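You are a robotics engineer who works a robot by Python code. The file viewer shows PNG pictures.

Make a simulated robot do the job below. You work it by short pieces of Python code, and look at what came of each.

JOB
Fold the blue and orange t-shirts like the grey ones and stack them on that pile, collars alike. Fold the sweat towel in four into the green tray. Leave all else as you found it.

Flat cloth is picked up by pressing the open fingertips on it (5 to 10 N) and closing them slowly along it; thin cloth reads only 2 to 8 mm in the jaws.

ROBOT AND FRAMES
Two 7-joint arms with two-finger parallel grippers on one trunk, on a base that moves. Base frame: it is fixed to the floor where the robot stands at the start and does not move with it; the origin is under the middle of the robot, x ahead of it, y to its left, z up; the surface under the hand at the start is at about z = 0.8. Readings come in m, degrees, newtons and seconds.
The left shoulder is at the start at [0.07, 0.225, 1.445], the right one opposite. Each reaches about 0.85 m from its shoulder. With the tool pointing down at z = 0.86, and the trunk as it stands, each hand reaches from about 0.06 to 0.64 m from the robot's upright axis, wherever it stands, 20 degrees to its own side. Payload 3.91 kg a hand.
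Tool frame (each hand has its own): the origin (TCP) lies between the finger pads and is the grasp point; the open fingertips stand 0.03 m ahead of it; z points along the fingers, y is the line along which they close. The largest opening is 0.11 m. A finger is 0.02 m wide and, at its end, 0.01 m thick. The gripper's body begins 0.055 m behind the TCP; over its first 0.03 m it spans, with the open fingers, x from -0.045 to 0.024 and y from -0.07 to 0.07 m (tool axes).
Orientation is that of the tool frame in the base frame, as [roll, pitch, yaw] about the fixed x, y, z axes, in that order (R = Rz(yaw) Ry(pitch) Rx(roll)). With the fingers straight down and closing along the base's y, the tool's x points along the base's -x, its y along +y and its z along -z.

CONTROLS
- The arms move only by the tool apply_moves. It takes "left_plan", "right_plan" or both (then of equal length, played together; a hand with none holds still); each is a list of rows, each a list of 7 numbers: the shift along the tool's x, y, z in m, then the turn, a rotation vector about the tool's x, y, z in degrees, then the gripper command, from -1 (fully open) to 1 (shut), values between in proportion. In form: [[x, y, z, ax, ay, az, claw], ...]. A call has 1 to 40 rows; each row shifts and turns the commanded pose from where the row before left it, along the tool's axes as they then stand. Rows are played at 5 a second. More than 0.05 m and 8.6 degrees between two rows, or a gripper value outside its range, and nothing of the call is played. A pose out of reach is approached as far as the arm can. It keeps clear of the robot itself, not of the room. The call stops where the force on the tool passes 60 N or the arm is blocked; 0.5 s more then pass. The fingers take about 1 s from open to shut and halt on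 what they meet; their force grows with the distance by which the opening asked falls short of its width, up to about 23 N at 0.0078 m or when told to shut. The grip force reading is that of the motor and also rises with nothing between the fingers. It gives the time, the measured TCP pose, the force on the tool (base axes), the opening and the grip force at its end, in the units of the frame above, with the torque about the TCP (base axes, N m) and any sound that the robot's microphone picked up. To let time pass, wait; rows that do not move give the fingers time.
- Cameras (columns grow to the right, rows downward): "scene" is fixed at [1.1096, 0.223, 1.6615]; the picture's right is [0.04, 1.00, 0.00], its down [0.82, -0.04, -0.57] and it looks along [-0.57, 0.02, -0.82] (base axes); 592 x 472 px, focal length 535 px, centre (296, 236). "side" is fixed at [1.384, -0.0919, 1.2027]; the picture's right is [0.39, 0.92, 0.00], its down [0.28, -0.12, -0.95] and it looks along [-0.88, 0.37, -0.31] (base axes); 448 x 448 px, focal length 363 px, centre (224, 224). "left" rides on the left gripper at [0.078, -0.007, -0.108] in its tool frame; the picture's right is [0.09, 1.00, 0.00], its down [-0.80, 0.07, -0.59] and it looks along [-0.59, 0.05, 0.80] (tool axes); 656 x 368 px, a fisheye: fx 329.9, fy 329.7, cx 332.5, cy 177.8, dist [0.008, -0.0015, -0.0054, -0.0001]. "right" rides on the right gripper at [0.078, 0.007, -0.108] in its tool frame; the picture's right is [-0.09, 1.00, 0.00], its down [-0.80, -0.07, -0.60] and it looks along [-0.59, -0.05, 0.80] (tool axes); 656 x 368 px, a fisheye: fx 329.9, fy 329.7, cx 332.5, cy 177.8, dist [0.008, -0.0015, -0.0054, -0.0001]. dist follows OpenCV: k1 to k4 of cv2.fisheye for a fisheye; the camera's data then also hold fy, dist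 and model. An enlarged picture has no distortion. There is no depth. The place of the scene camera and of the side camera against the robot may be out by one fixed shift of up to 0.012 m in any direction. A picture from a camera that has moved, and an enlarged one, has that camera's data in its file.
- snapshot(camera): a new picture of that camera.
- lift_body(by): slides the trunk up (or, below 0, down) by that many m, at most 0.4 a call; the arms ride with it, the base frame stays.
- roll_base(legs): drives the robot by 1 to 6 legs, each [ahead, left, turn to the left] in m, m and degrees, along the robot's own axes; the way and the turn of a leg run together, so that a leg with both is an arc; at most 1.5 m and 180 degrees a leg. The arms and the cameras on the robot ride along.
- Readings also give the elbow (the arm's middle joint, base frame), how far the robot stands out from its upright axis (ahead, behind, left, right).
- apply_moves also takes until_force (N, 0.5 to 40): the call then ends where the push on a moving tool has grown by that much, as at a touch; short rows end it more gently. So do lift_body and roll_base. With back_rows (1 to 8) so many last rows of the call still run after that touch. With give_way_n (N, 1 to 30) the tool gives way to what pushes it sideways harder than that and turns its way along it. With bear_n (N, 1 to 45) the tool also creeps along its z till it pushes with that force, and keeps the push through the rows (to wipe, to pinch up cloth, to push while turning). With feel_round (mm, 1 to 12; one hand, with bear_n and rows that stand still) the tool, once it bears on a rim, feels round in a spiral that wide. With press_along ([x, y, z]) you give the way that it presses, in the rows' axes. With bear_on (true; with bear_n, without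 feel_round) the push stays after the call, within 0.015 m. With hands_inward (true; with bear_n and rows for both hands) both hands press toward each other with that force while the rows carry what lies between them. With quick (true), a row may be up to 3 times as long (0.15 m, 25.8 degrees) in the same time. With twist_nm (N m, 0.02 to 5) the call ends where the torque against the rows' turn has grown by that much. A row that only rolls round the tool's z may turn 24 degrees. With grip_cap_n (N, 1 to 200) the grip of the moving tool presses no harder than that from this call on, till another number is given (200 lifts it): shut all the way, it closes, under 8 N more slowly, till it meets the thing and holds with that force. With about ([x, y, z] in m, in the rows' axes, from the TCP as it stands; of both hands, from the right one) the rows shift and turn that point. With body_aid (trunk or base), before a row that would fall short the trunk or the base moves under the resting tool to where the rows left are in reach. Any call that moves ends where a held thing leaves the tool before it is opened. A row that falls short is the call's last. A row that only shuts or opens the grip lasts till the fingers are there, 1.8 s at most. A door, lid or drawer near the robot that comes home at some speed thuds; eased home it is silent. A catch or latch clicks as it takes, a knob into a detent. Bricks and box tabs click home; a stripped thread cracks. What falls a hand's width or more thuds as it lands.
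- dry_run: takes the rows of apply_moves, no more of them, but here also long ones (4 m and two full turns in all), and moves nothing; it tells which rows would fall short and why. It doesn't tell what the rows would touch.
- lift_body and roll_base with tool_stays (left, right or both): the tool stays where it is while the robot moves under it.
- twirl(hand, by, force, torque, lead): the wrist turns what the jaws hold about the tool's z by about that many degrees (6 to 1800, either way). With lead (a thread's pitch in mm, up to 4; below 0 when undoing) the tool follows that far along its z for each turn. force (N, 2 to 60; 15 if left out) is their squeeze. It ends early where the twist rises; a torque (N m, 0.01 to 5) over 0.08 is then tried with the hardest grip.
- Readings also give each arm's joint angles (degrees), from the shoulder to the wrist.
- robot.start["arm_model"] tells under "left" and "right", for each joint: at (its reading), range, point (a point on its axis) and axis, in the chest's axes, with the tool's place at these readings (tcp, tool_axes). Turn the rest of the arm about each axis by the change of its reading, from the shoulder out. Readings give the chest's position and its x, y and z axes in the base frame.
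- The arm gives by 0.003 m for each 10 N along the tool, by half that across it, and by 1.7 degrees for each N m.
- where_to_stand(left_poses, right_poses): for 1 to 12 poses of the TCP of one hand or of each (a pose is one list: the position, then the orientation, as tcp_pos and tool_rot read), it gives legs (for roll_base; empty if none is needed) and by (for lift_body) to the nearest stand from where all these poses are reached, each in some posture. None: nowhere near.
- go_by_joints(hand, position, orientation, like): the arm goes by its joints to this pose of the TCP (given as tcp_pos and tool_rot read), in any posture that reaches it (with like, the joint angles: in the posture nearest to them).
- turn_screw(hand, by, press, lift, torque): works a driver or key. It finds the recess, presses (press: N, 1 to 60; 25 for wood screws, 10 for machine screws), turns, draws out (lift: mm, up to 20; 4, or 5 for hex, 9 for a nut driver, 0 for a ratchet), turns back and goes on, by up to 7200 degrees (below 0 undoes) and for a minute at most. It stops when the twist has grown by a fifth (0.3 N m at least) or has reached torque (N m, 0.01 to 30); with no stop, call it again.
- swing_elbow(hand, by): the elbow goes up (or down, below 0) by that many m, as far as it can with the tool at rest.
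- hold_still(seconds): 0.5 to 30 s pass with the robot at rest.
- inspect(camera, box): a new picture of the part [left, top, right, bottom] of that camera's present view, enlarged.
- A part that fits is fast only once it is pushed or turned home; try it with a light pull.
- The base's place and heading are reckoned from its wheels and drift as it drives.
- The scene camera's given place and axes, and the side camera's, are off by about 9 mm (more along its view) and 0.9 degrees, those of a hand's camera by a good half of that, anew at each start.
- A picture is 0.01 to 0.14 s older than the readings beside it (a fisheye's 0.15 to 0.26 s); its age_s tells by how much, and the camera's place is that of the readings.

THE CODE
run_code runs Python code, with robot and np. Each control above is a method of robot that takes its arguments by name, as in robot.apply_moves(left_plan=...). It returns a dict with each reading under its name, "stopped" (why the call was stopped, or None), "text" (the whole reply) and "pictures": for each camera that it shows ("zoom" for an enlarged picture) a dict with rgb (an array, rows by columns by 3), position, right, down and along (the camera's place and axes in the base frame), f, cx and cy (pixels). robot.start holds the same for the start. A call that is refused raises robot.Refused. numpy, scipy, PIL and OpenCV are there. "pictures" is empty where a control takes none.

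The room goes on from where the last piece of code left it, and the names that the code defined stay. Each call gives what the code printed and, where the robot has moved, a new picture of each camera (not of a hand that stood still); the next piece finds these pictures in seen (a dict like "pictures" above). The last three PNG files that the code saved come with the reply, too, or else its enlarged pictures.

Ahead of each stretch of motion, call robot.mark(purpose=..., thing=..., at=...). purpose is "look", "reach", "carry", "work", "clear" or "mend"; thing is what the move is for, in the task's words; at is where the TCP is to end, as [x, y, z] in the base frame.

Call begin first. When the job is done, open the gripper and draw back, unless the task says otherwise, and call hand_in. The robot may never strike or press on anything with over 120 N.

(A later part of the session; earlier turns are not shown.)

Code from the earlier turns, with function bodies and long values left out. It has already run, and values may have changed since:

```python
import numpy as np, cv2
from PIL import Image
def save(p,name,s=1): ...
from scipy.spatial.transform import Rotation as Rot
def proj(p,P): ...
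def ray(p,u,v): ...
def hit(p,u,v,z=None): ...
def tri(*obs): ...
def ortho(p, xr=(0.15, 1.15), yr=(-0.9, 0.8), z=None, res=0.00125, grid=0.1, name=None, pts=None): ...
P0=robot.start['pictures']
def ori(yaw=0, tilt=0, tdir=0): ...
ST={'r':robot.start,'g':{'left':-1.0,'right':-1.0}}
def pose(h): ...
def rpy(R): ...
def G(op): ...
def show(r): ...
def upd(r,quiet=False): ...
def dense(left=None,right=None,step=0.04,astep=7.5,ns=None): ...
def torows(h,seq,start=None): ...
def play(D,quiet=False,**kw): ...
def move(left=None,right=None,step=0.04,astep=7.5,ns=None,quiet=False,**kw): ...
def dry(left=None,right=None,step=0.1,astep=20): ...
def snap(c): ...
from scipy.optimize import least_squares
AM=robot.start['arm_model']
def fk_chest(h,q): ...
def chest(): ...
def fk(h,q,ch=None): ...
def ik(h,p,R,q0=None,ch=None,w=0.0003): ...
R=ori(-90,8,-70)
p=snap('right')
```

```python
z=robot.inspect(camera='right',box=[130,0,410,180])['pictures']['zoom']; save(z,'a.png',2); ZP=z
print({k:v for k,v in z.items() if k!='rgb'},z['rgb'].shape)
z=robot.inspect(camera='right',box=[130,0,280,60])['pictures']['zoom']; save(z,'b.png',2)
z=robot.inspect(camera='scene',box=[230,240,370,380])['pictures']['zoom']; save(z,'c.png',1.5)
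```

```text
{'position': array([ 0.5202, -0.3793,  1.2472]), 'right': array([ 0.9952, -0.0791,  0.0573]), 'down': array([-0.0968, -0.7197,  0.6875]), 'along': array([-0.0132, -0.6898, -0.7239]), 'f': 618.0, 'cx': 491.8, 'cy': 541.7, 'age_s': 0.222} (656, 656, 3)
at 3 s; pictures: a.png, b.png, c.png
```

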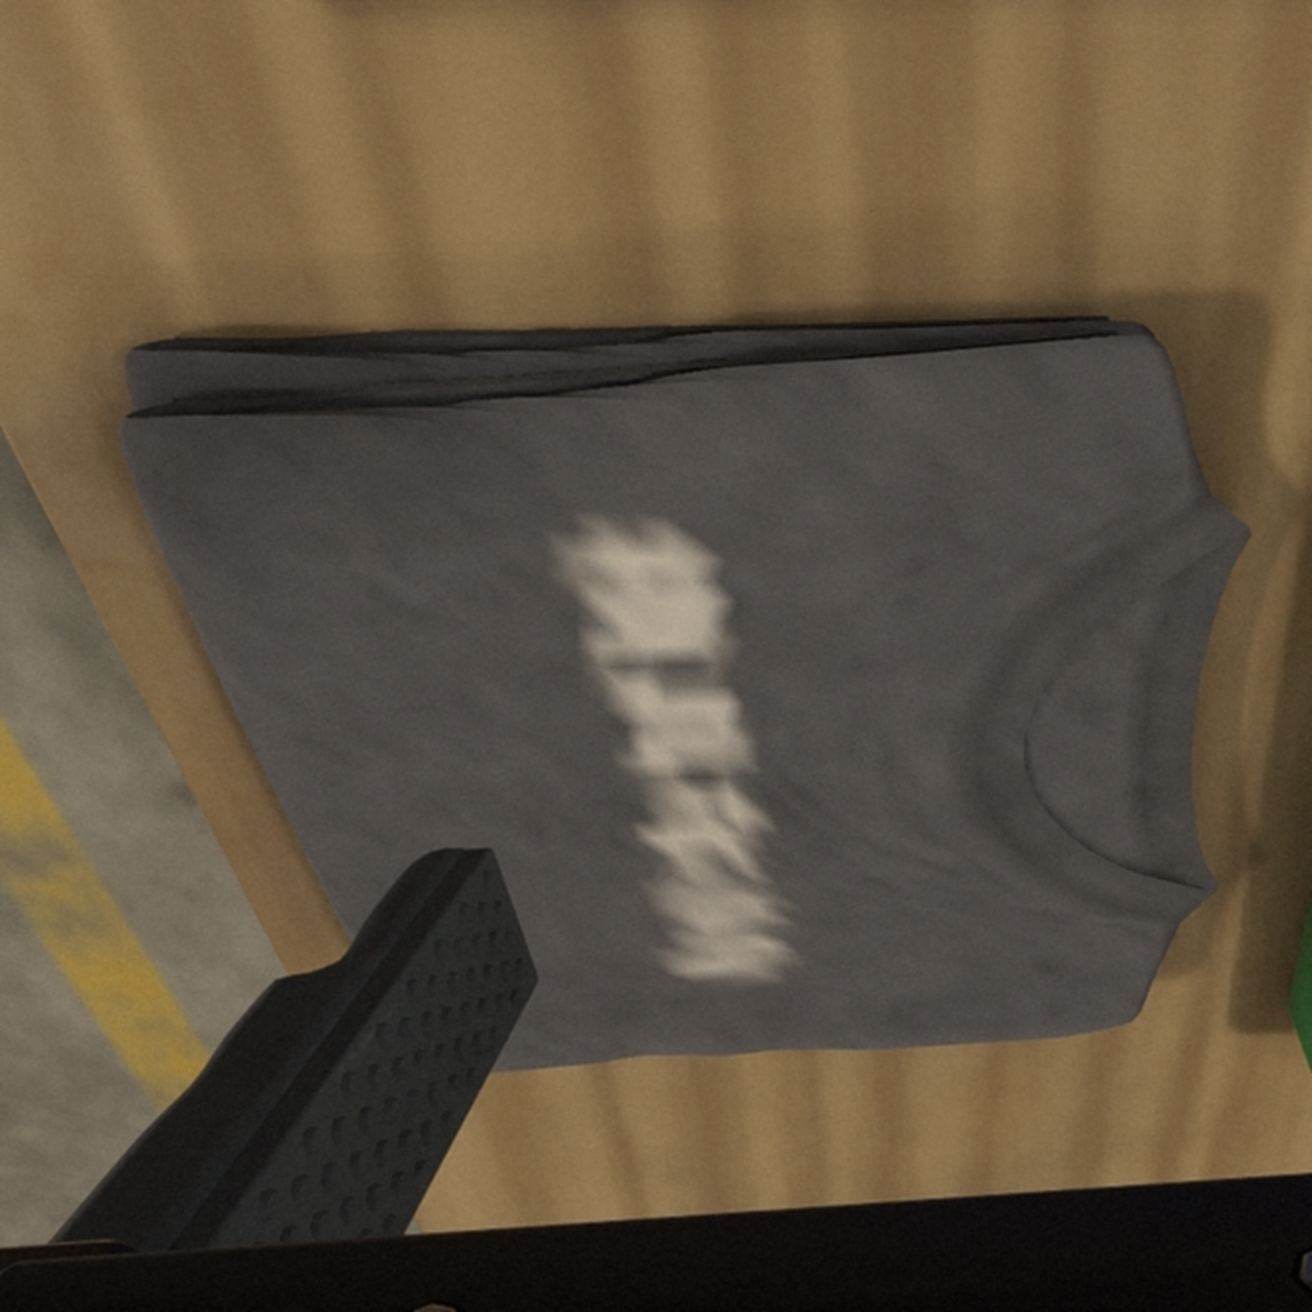

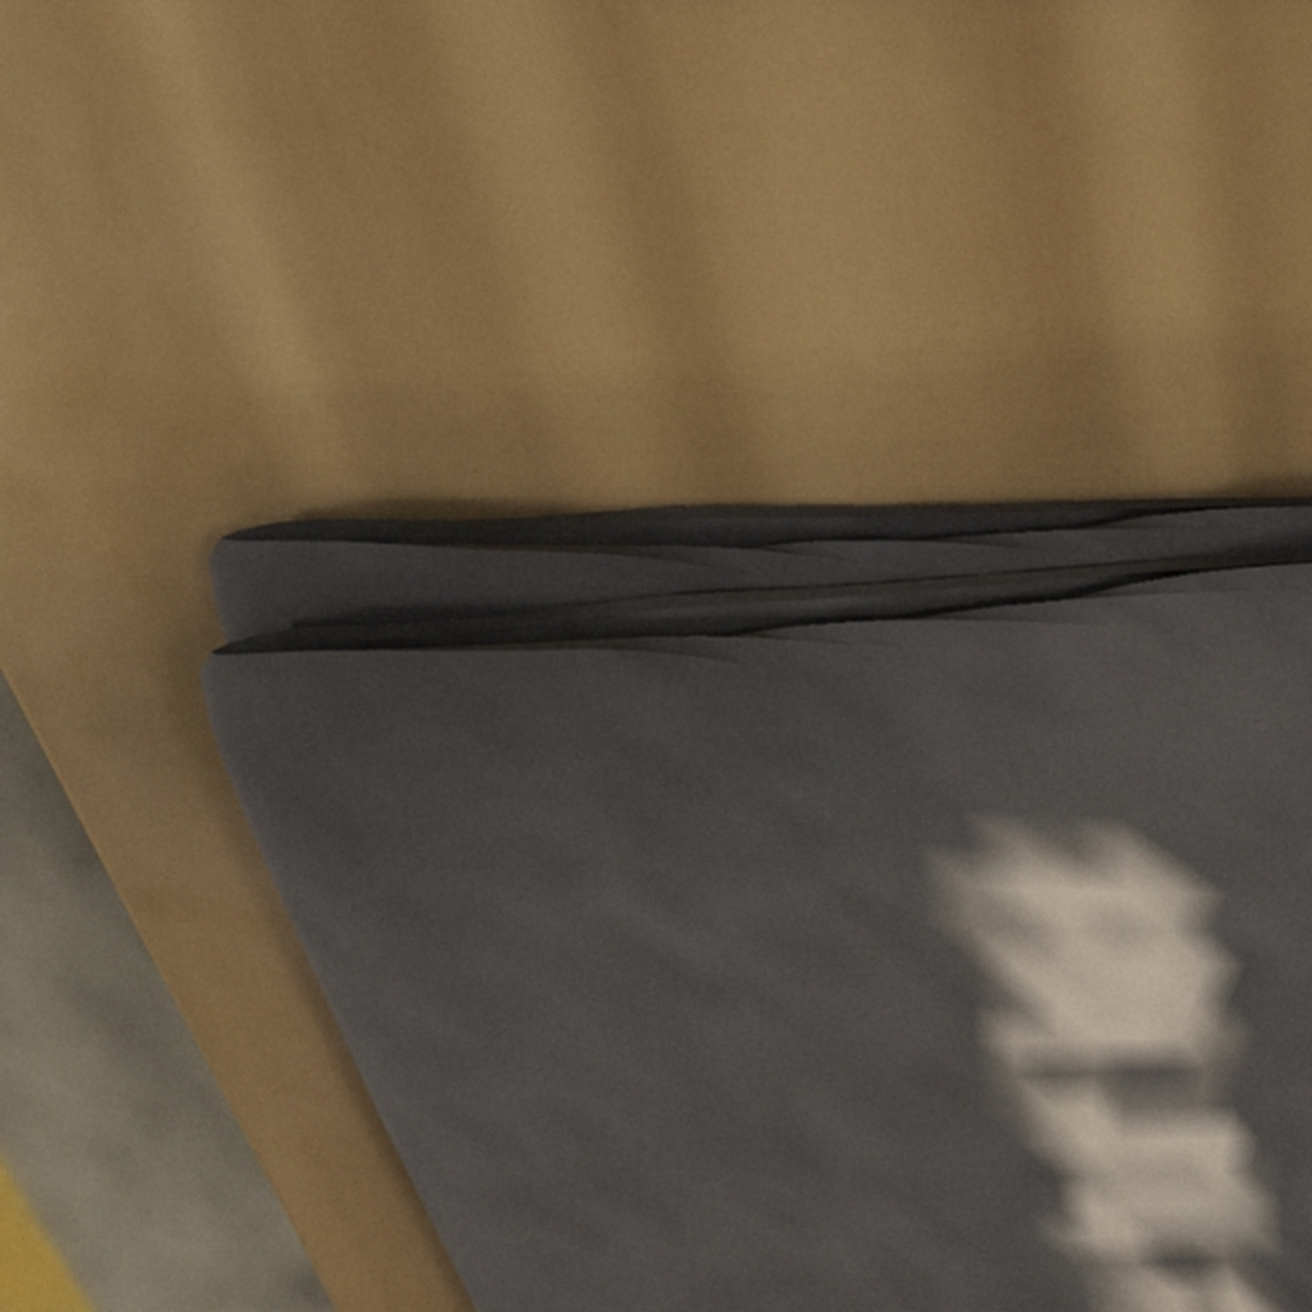

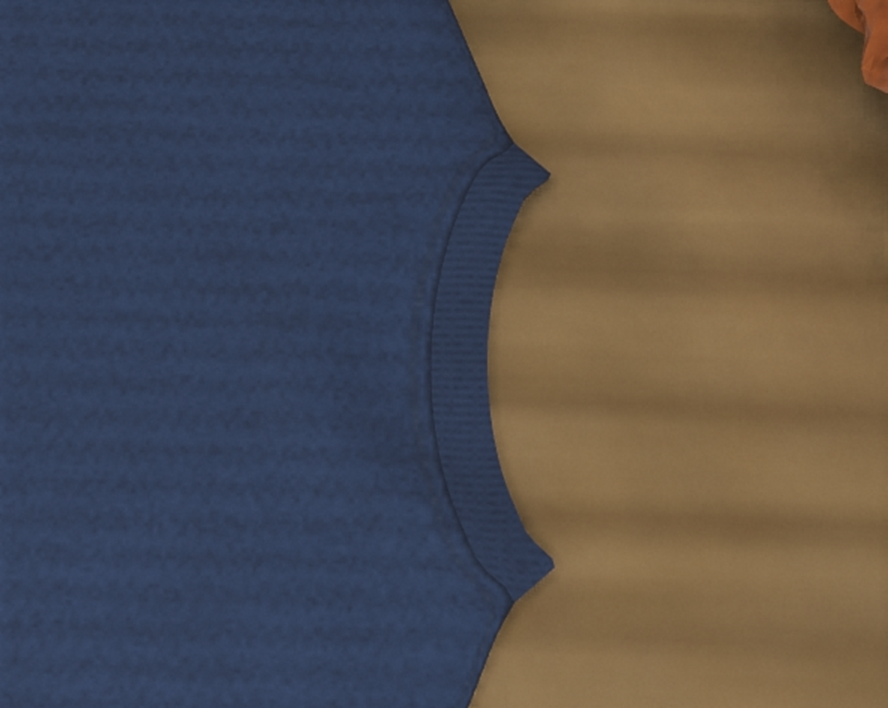

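```python
def ps(p,R): return [float(a) for a in p]+rpy(R)
for L,Rr in [([ps((0.99,0.09,0.83),ori(0))],[ps((0.86,-0.41,0.83),ori(0))]),([ps((0.9,0.09,0.83),ori(0))],[ps((0.86,-0.41,0.83),ori(0))]),([ps((0.75,0.1,0.83),ori(0))],[ps((0.62,-0.41,0.83),ori(0))]),([ps((0.99,0.09,0.83),ori(0,40))],[ps((0.86,-0.41,0.83),ori(0,20))])]:
    r=robot.where_to_stand(left_poses=L,right_poses=Rr); print(r['text'])
print(ST['r']['stands out'])
z=robot.inspect(camera='side',box=[0,0,250,250])['pictures']['zoom']; save(z,'a.png',2)
z=robot.inspect(camera='left',box=[456,0,656,368])['pictures']['zoom']; save(z,'b.png',1.5)
z=robot.inspect(camera='right',box=[0,0,200,200])['pictures']['zoom']; save(z,'c.png',1.5)
```

```text
legs: None
by: None
legs: [[0.225, -0.15, 0.0]]
by: -0.4
legs: [[0.225, -0.15, 0.0]]
by: -0.2
legs: [[0.225, -0.15, 0.0], [0.0, 0.0, -15.0]]
by: -0.4
[0.59, 0.26, 0.52, 0.51]
at 3 s; pictures: scene, side, a.png, b.png, c.png
```

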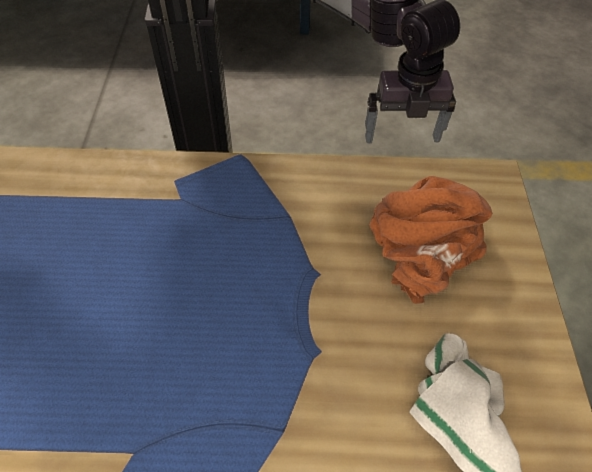

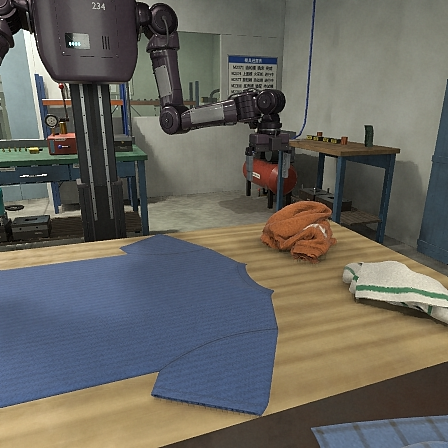

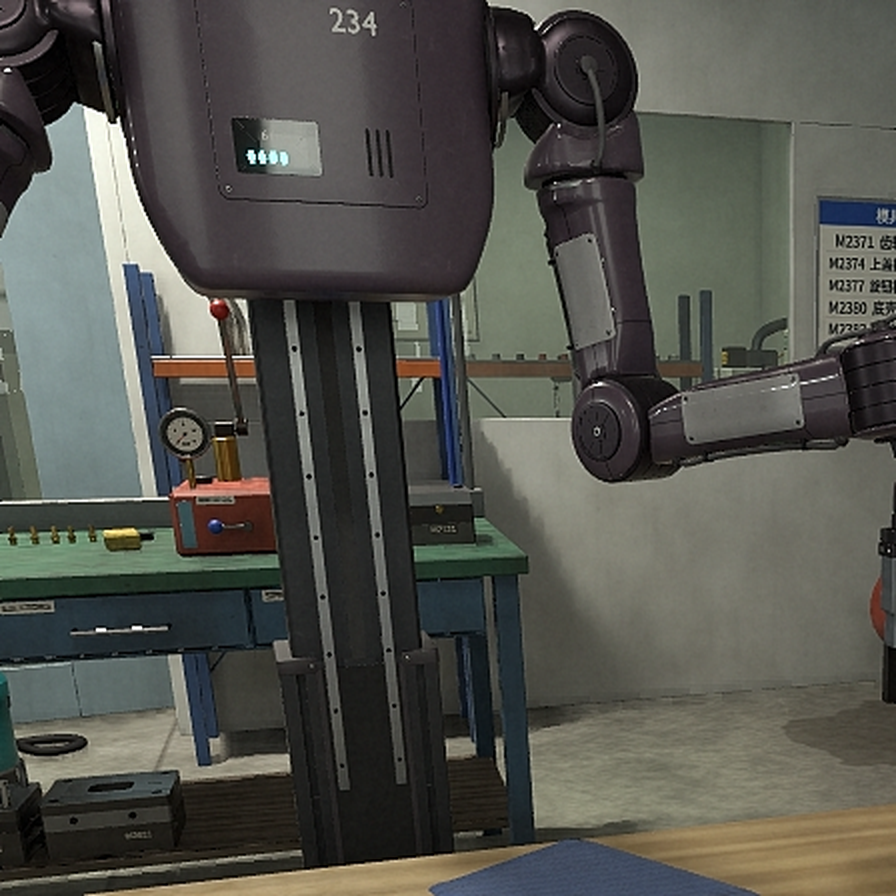

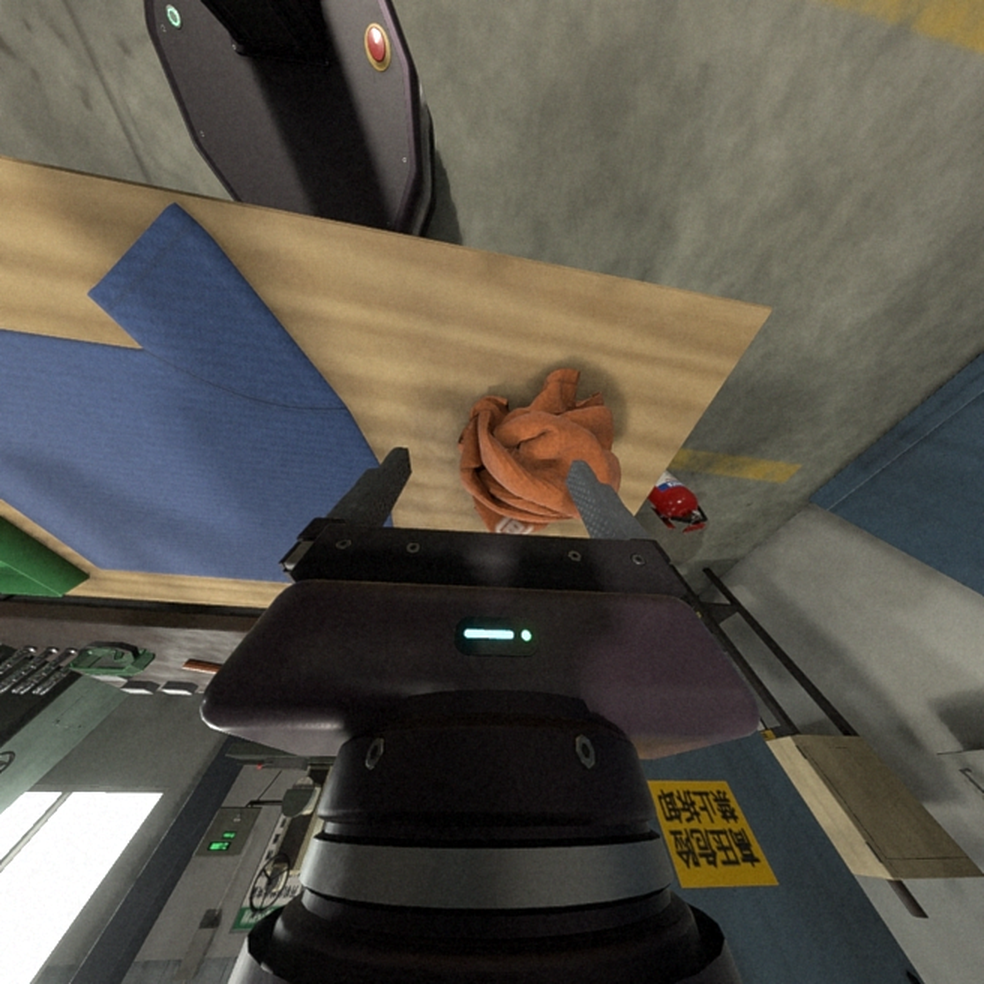

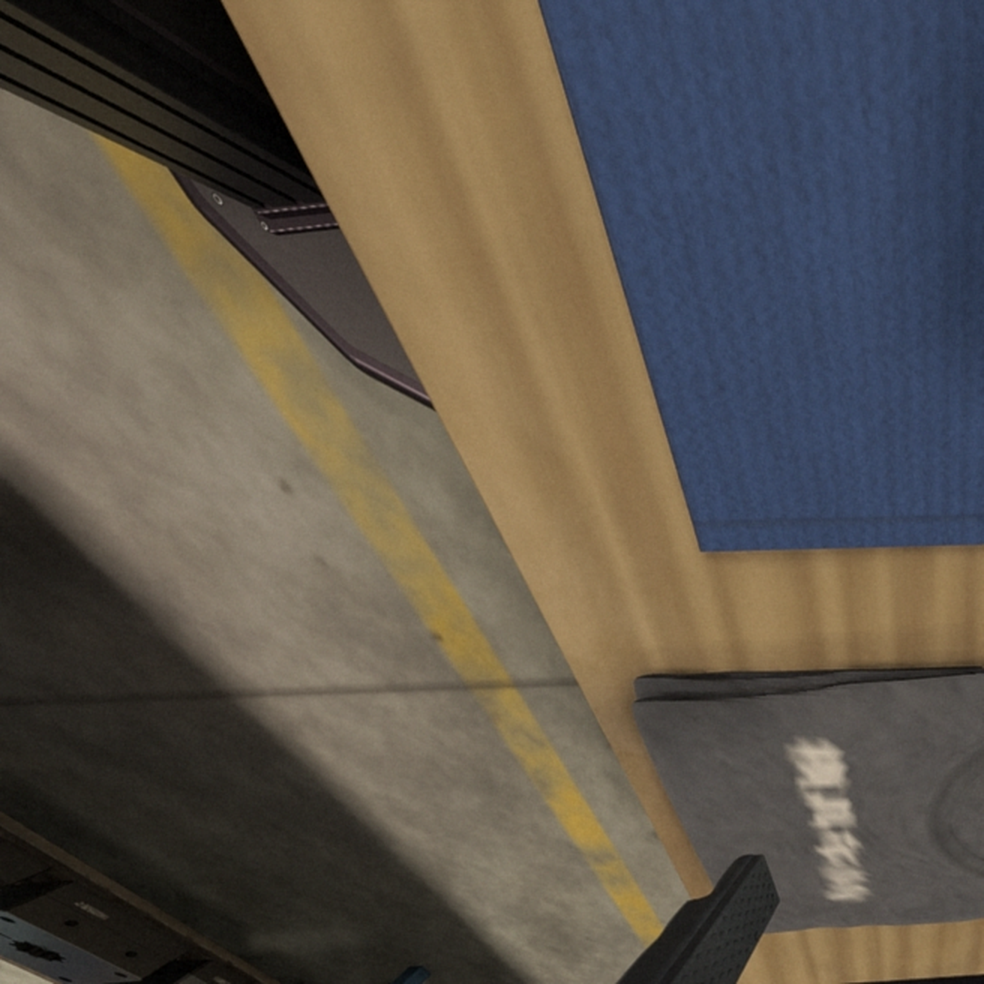

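```python
def zoom(c,box): return robot.inspect(camera=c,box=list(box))['pictures']['zoom']
WR=zoom('right',[0,0,656,368]); WL=zoom('left',[0,0,656,368])
print(WR['f'],WR['cx'],WR['cy'],WL['f'],WL['cx'],WL['cy'])
ortho(WR,xr=(0.15,1.15),yr=(-1.0,0.4),res=0.00125,name='a.png');ortho(WL,xr=(0.15,1.15),yr=(-0.6,0.8),res=0.00125,name='b.png')
```

```text
152.9 327.8 327.8 152.9 327.8 327.8
at 3 s; pictures: a.png, b.png
```

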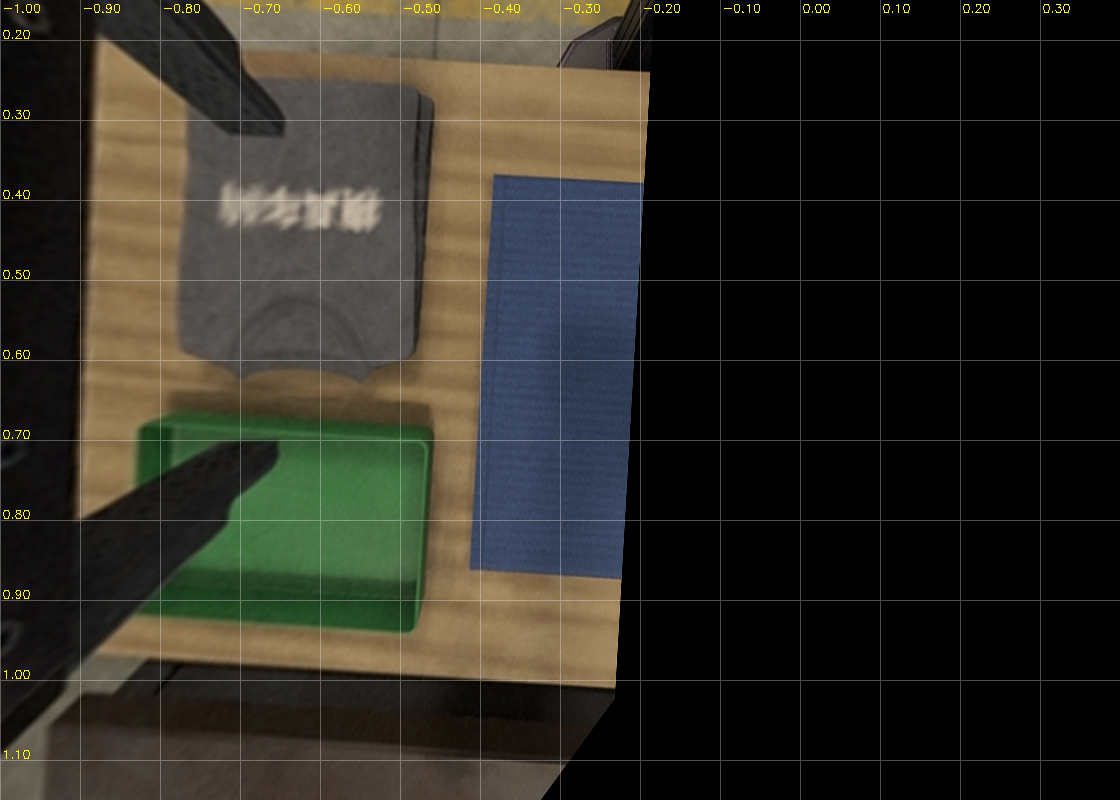

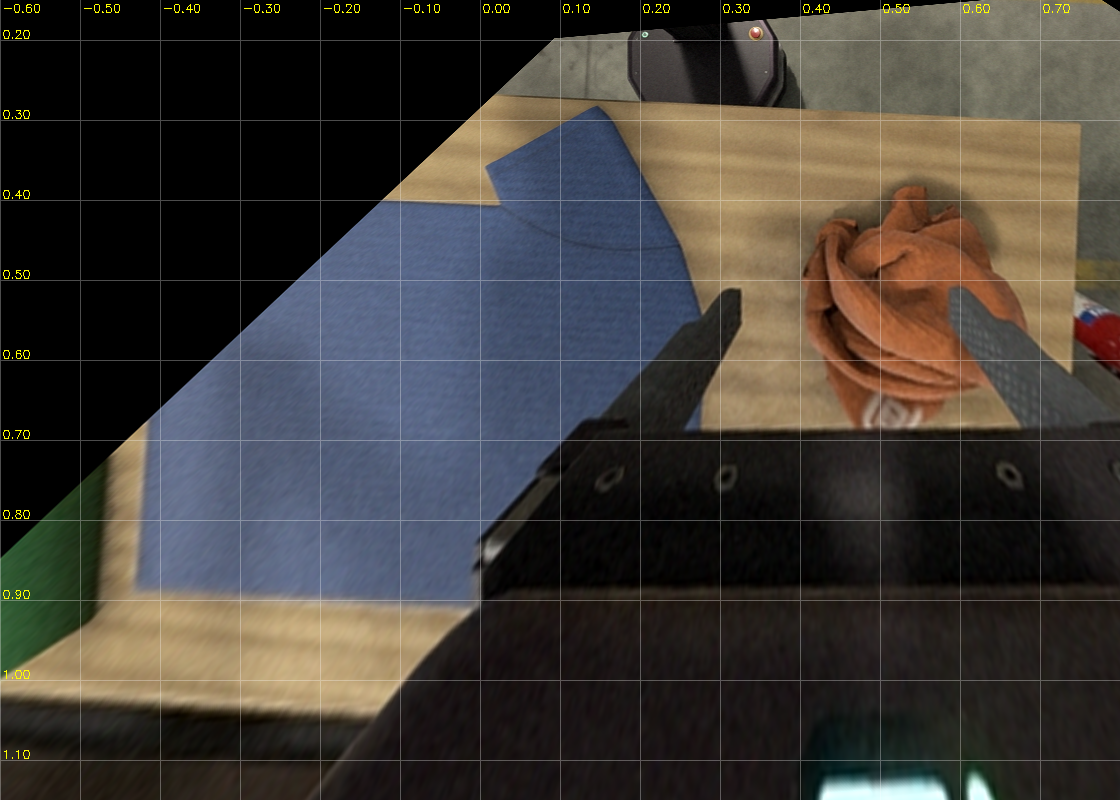

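```python
robot.mark(purpose='reach',thing='blue t-shirt, near side',at=[0.39,-0.36,0.88])
r=upd(robot.roll_base(legs=[[0.0,-0.12,0.0]]))
dry(left=[((0.36,0.2,0.97),ori(-45),G(0.06)),((0.312,0.125,0.89),ori(-93.5),G(0.032))],right=[((0.45,-0.47,1.0),ori(0),G(0.06)),((0.395,-0.36,0.89),ori(86.5),G(0.032))],step=0.04,astep=7.5)
```

```text
t 4.7 stopped: None
  left [0.421, 0.3226, 1.0176] [179.9, -0.1, 179.9] F [-1.1, 1.5, 0.9] op 0.11 gf 0.1 q [5.7, 3.7, 32.5, 95.7, 0.3, -102.4, -33.0] el [0.118, 0.133, 1.1499]
  right [0.5199, -0.594, 1.1489] [177.1, 7.4, 89.5] F [-1.0, 2.4, 1.1] op 0.11 gf 0.0 q [23.4, 17.9, 17.9, 89.3, 7.5, -111.7, 60.1] el [0.201, -0.446, 1.193]
  base [0.0025, -0.1212, 0.1] chest [0.0057, -0.1248, 1.4453]
right hand would fall short: row 9, 10, 11, 12, 13, 14, 15, 16, 17, 18, 19, 20, 21, 22, 23, 24, 25 (row 9: the arm would meet the robot's body; short by 0.015 m and 7.0 degrees; another posture of the arm reaches the last pose; with body_aid the robot looks for a place from which the rows are in reach)
at 5 s; pictures: scene, right, left, side
```

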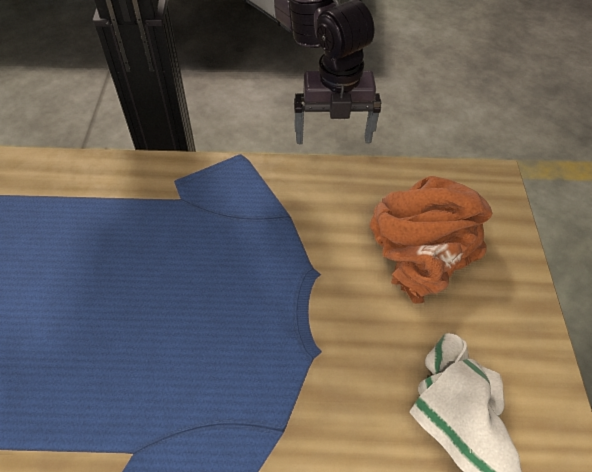

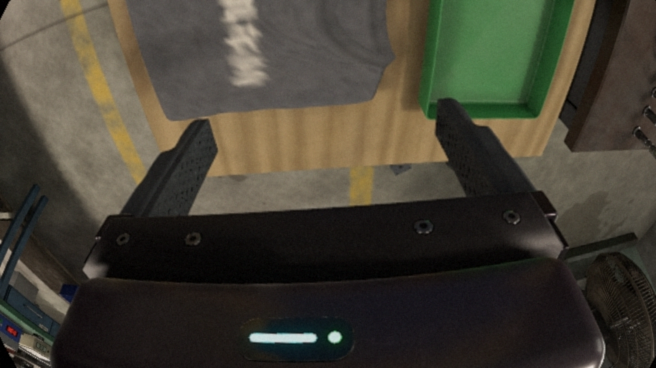

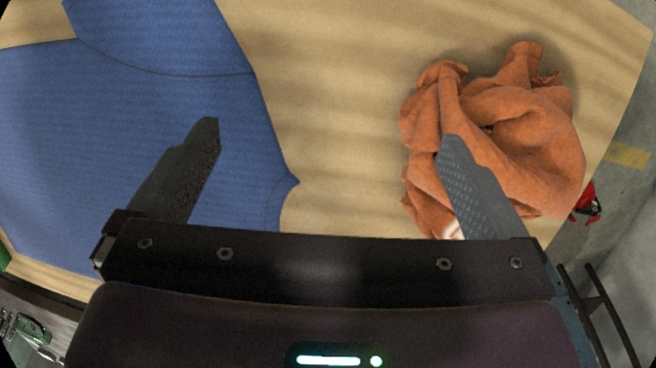

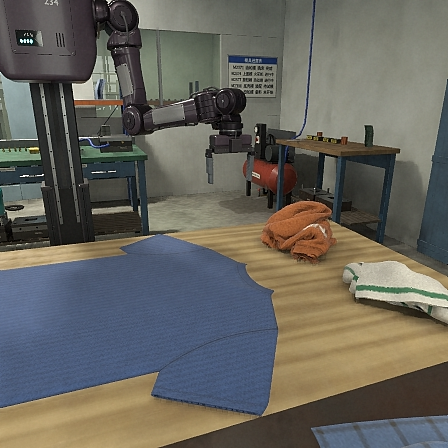

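```python
PL2=seen['right']; WR2=zoom('right',[0,0,656,368]); ZP2=zoom('right',[130,0,410,130]); ZT2=zoom('right',[400,0,600,130])
ortho(WR2,xr=(0.15,1.05),yr=(-1.0,-0.35),res=0.001,name='a.png',z=0.80)
ortho(WR,xr=(0.15,1.05),yr=(-1.0,-0.35),res=0.001,name='b.png',z=0.80)
dry(left=[((0.36,0.2,0.97),ori(-45),G(0.06)),((0.312,0.125,0.89),ori(-93.5),G(0.032))],right=[((0.46,-0.49,1.0),ori(-92),G(0.06)),((0.395,-0.36,0.89),ori(-93.5),G(0.032))],step=0.04,astep=7.5)
```

```text
every row is in reach
at 5 s; pictures: scene, side, a.png, b.png
```

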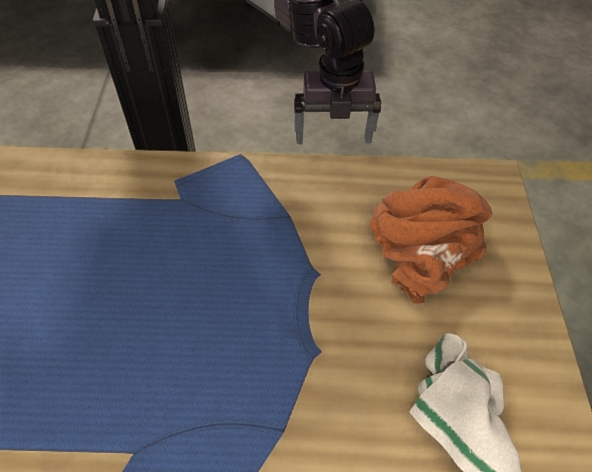

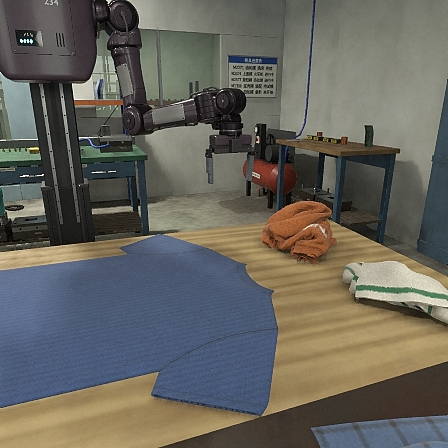

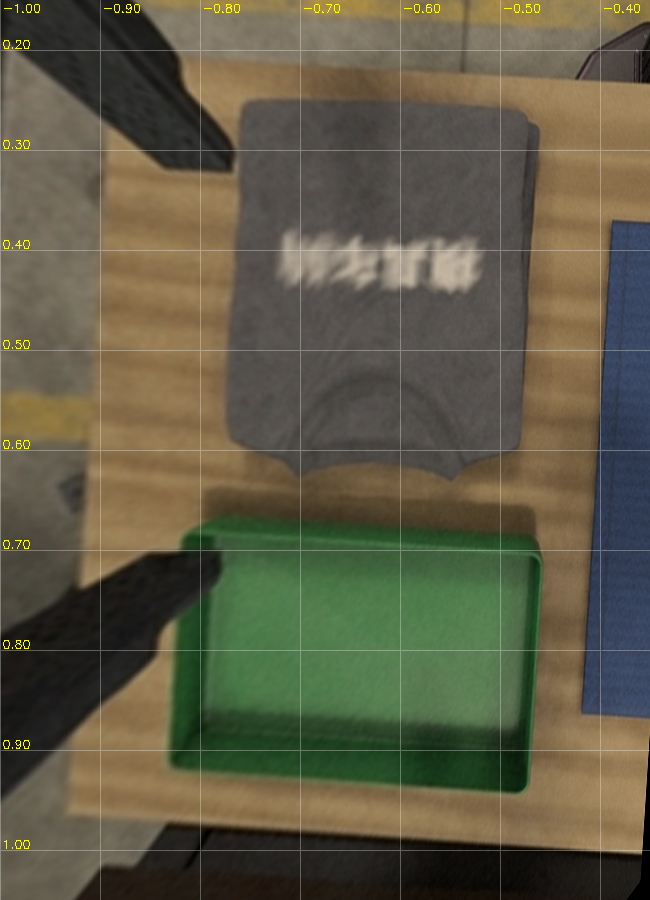

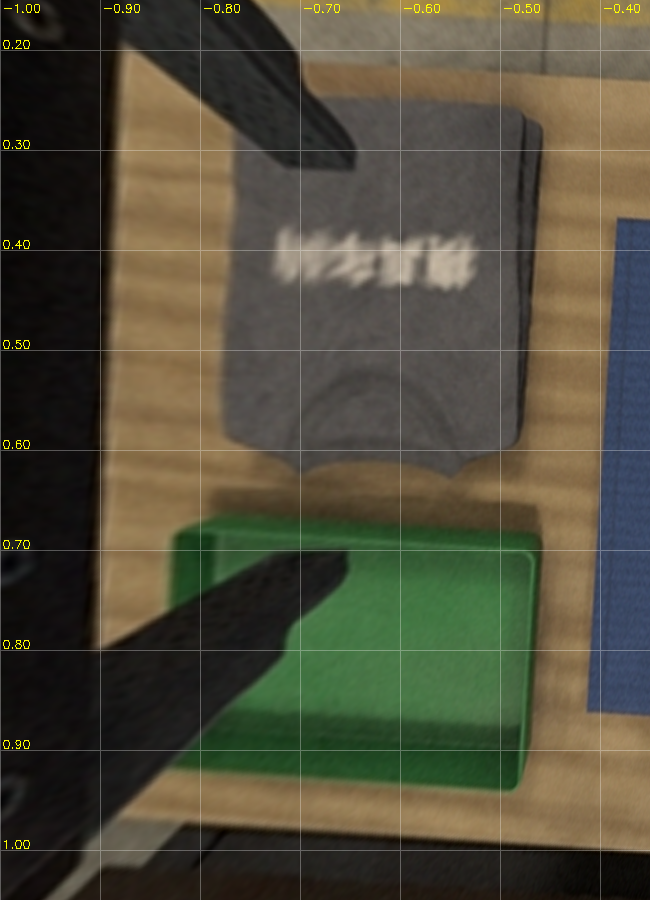

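```python
robot.mark(purpose='reach',thing='blue t-shirt, near hem corner and near sleeve',at=[0.395,-0.365,0.835])
r=move(left=[((0.36,0.2,0.97),ori(-45),G(0.06)),((0.318,0.128,0.88),ori(-93.5),G(0.032))],right=[((0.46,-0.49,1.0),ori(-92),G(0.06)),((0.395,-0.365,0.88),ori(-93.5),G(0.032))])
def near(h,name,half=0.1,z=None,pts=None):
    p,R=pose(h); w=zoom(h,[180,0,480,230])
    q=[p+R@np.array([a,b,0]) for a in(-.01,.01) for b in np.array([-1,1])[:,None].dot([[ST['r'][h+'_opening']/2,ST['r'][h+'_opening']/2+0.01]]).ravel()]
    return ortho(w,xr=(p[0]-half,p[0]+half),yr=(p[1]-half,p[1]+half),res=half/300,grid=0.02,z=z,name=name,pts=q if pts is None else pts)
Image.fromarray(np.hstack([near('right',None)[:600,:600],near('left',None)[:600,:600]])).save('a.png')
```

```text
t 8.3 stopped: None
  left [0.3172, 0.13, 0.8803] [-179.9, 0.0, 86.6] F [0.1, 1.5, 0.7] op 0.0323 gf 0.1 q [-22.3, 4.3, 7.3, 100.8, -31.4, -77.2, -67.7] el [-0.025, 0.128, 1.161]
  right [0.3946, -0.3645, 0.8807] [-179.7, 0.2, 86.5] F [0.2, 0.3, 0.9] op 0.0317 gf 0.0 q [-8.5, -3.0, 1.3, 89.9, 19.5, -81.0, 72.4] el [0.046, -0.332, 1.146]
  base [0.0025, -0.121, 0.2] chest [0.0035, -0.1216, 1.4453]
   left joints allow a turn about the tool's z of: [190.0, -120.0] | right joints allow a turn about the tool's z of: [60.0, -360.0]
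at 8 s; pictures: scene, right, left, side, a.png
```

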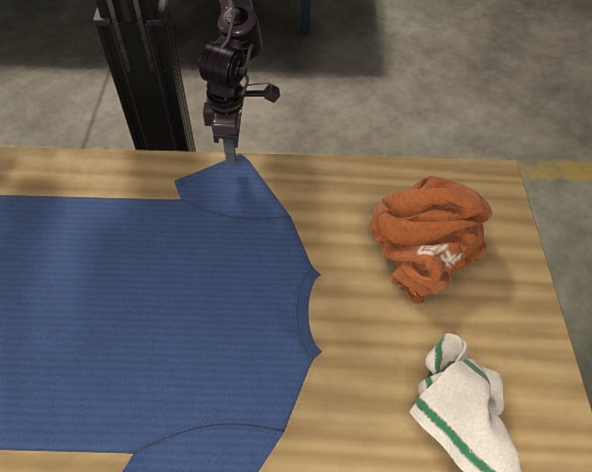

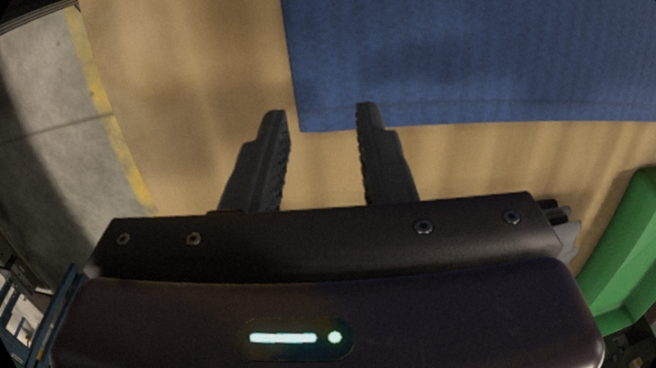

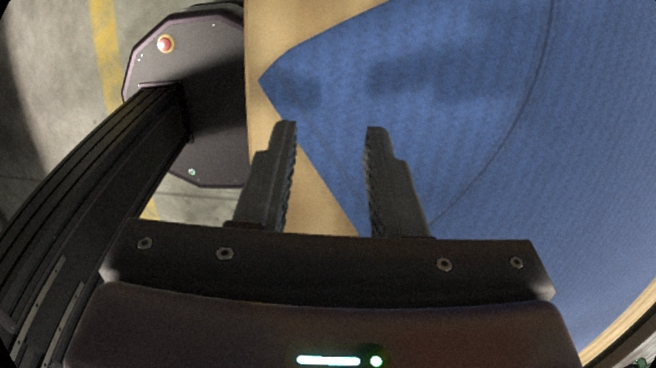

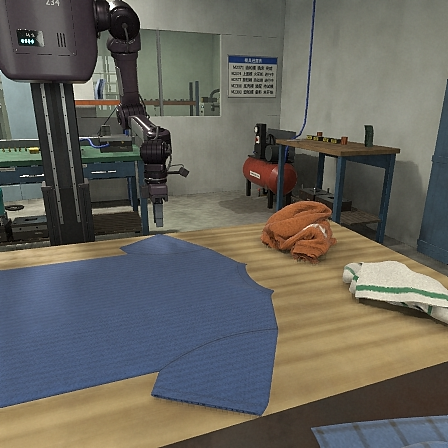

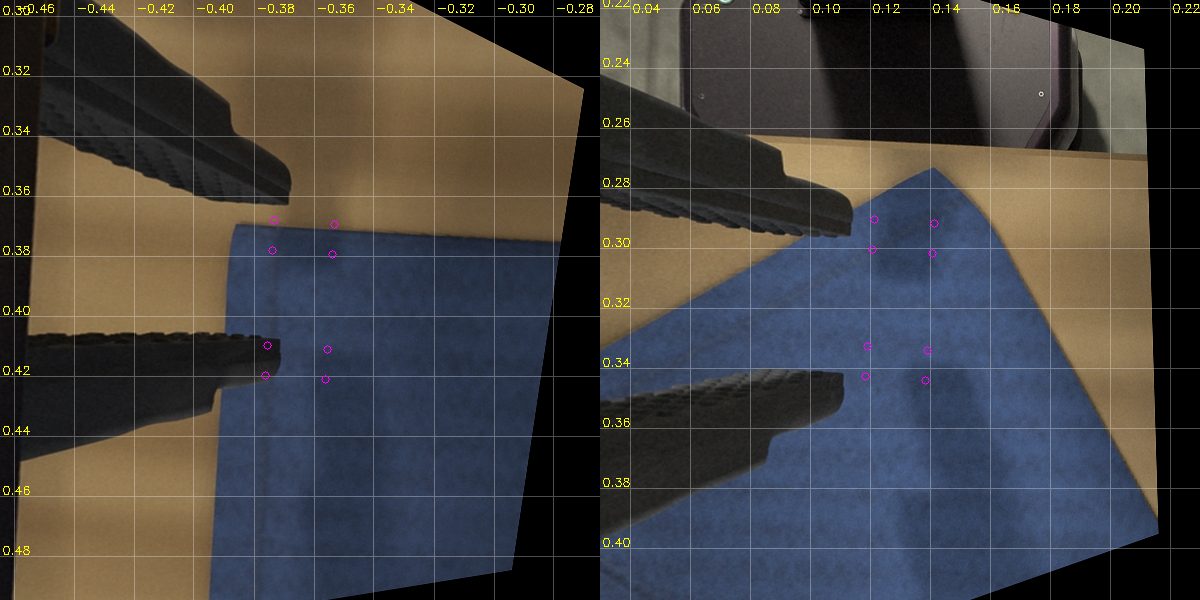

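```python
def tipview(h,w,op,p,R,s=2):
    im=cv2.resize(w['rgb'],None,fx=s,fy=s,interpolation=cv2.INTER_CUBIC); im=np.clip((im/255.)**0.6*255,0,255).astype(np.uint8)
    for a in(-.01,.01):
        for b in(-op/2-0.01,-op/2,op/2,op/2+0.01):
            u,v=proj(w,p+R@np.array([a,b,0.03])); cv2.circle(im,(int(u*s),int(v*s)),3,(255,0,0),-1)
            if a>0 and abs(b)<op/2+1e-4: print(h,a,round(b,4),round(float(u*s)),round(float(v*s)))
    return im
FT={}
for h,n in(('right','a.png'),('left','b.png')):
    w=zoom(h,[250,60,410,220]); FT[h]=(w,ST['r'][h+'_opening'],*pose(h))
    Image.fromarray(tipview(h,w,ST['r'][h+'_opening'],*pose(h),s=1.5)).save(n)
ims=[tipview(h,P0[h],0.11,np.array(robot.start[h+'_tcp_pos']),Rot.from_euler('xyz',robot.start[h+'_tool_rot'],degrees=True).as_matrix(),s=3)[200:600,450:1550] for h in('right','left')]
Image.fromarray(np.vstack(ims)).save('c.png')
```

```text
right 0.01 -0.0158 310 399
right 0.01 0.0158 707 367
left 0.01 -0.0162 303 373
left 0.01 0.0162 708 406
right 0.01 -0.055 659 394
right 0.01 0.055 1337 339
left 0.01 -0.055 654 333
left 0.01 0.055 1338 387
at 8 s; pictures: a.png, b.png, c.png
```

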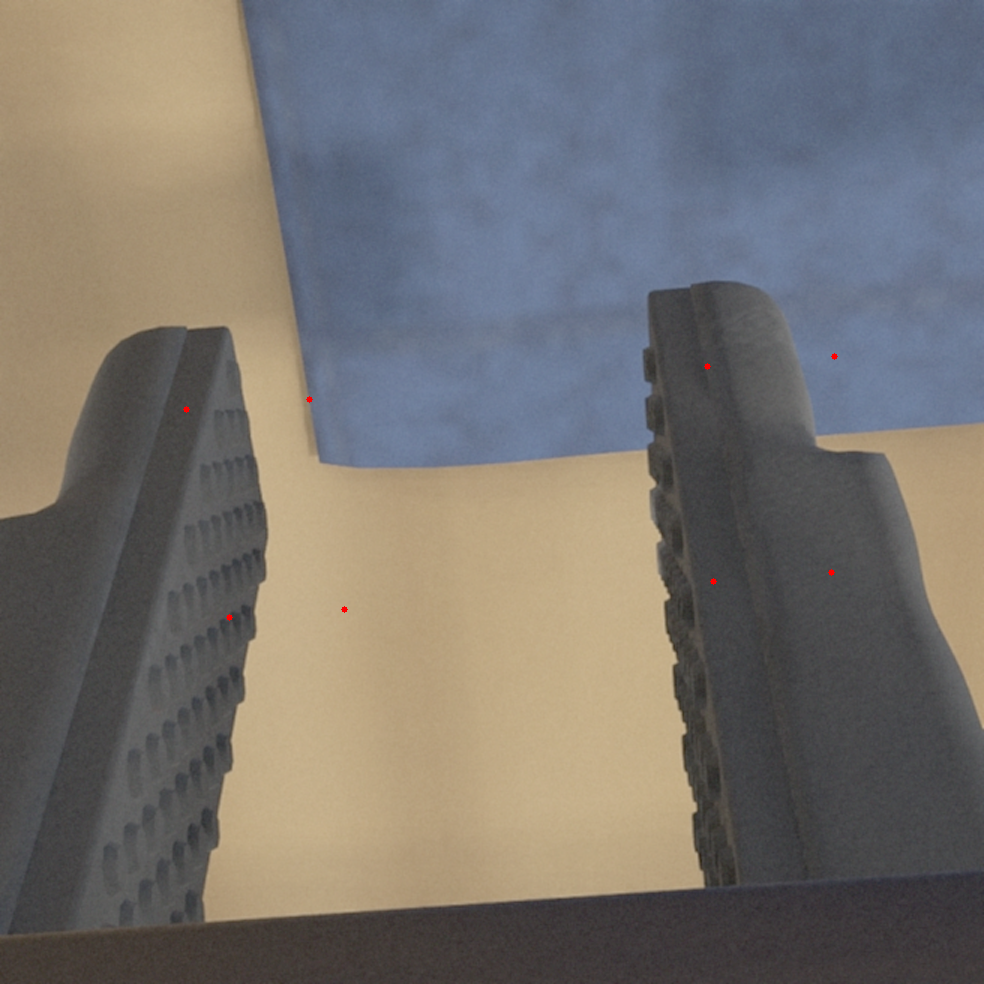

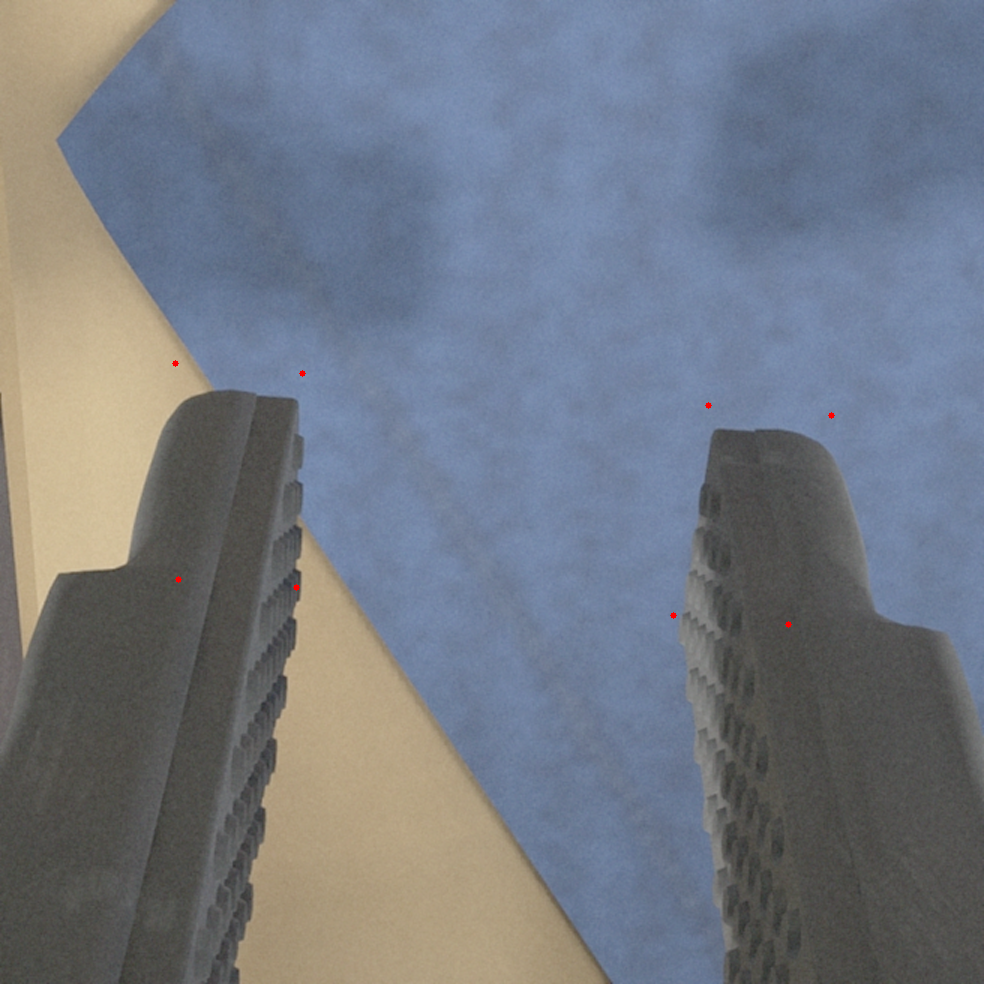

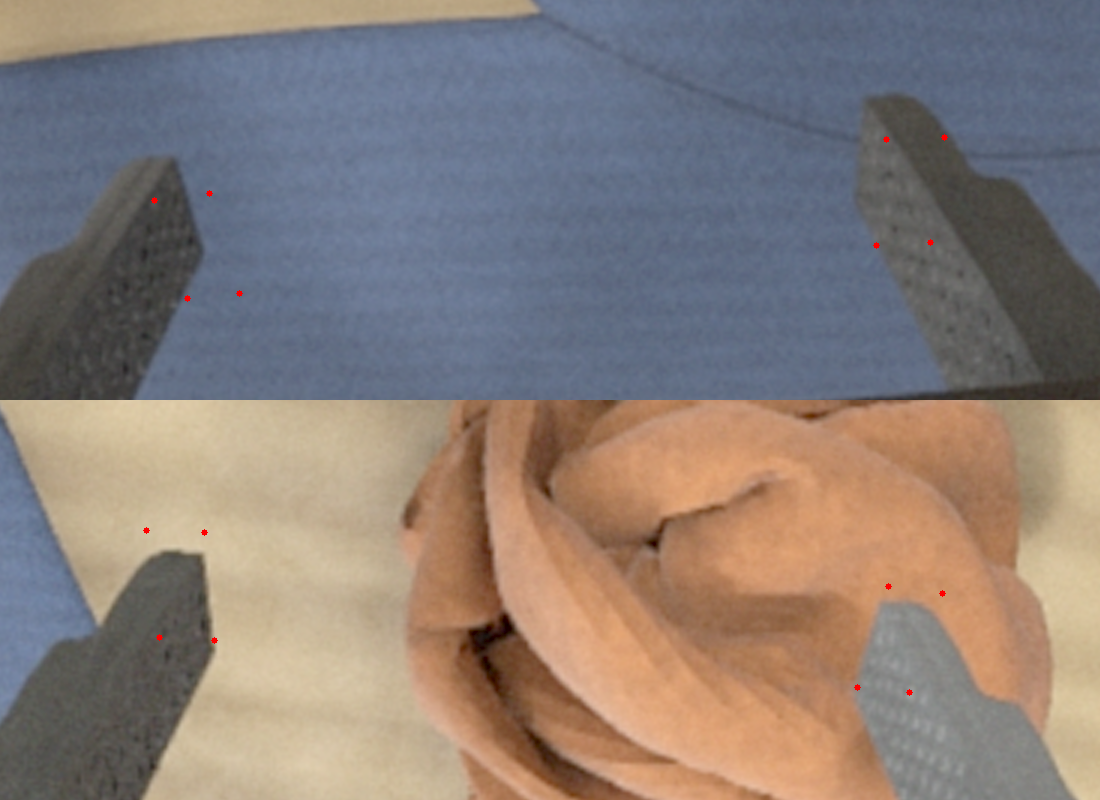

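```python
NR=zoom('right',[180,0,480,230]); NL=zoom('left',[180,0,480,230]); NRp=pose('right'); NLp=pose('left')
r=move(left=[((0.314,0.132,0.845),ori(-93.5))],right=[((0.400,-0.372,0.845),ori(-93.5))],quiet=True)
r=move(left=[((0.314,0.132,0.82),)],right=[((0.400,-0.372,0.82),)],step=0.003,until_force=6)
```

```text
t 11.0 stopped: stopped in row 7 (left hand): the force on the tool changed by as much as was asked; the commanded pose now lies on the row's line, as far along as the tool got
  left [0.3147, 0.1319, 0.833] [-179.9, 0.0, 86.6] F [0.0, 1.1, 2.7] op 0.0323 gf 0.1 q [-20.2, 9.3, 1.8, 91.3, -26.8, -69.0, -66.5] el [-0.013, 0.152, 1.161]
  right [0.4004, -0.3715, 0.833] [179.5, -0.3, 86.5] F [0.7, 1.2, 1.6] op 0.0317 gf 0.3 q [-5.0, -5.9, 7.0, 79.1, 16.2, -72.2, 70.5] el [0.064, -0.319, 1.146]
  base [0.0025, -0.121, 0.2] chest [0.0034, -0.1216, 1.4452]
   left joints allow a turn about the tool's z of: [220.0, -90.0] | right joints allow a turn about the tool's z of: [20.0, -360.0] | stopped in row 7 (left hand): the force on the tool changed by as much as was asked; the commanded pose now lies on the row's line, as far along as the tool got
at 11 s; pictures: scene, right, left, side, 041_zoom.png, 042_zoom.png
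```

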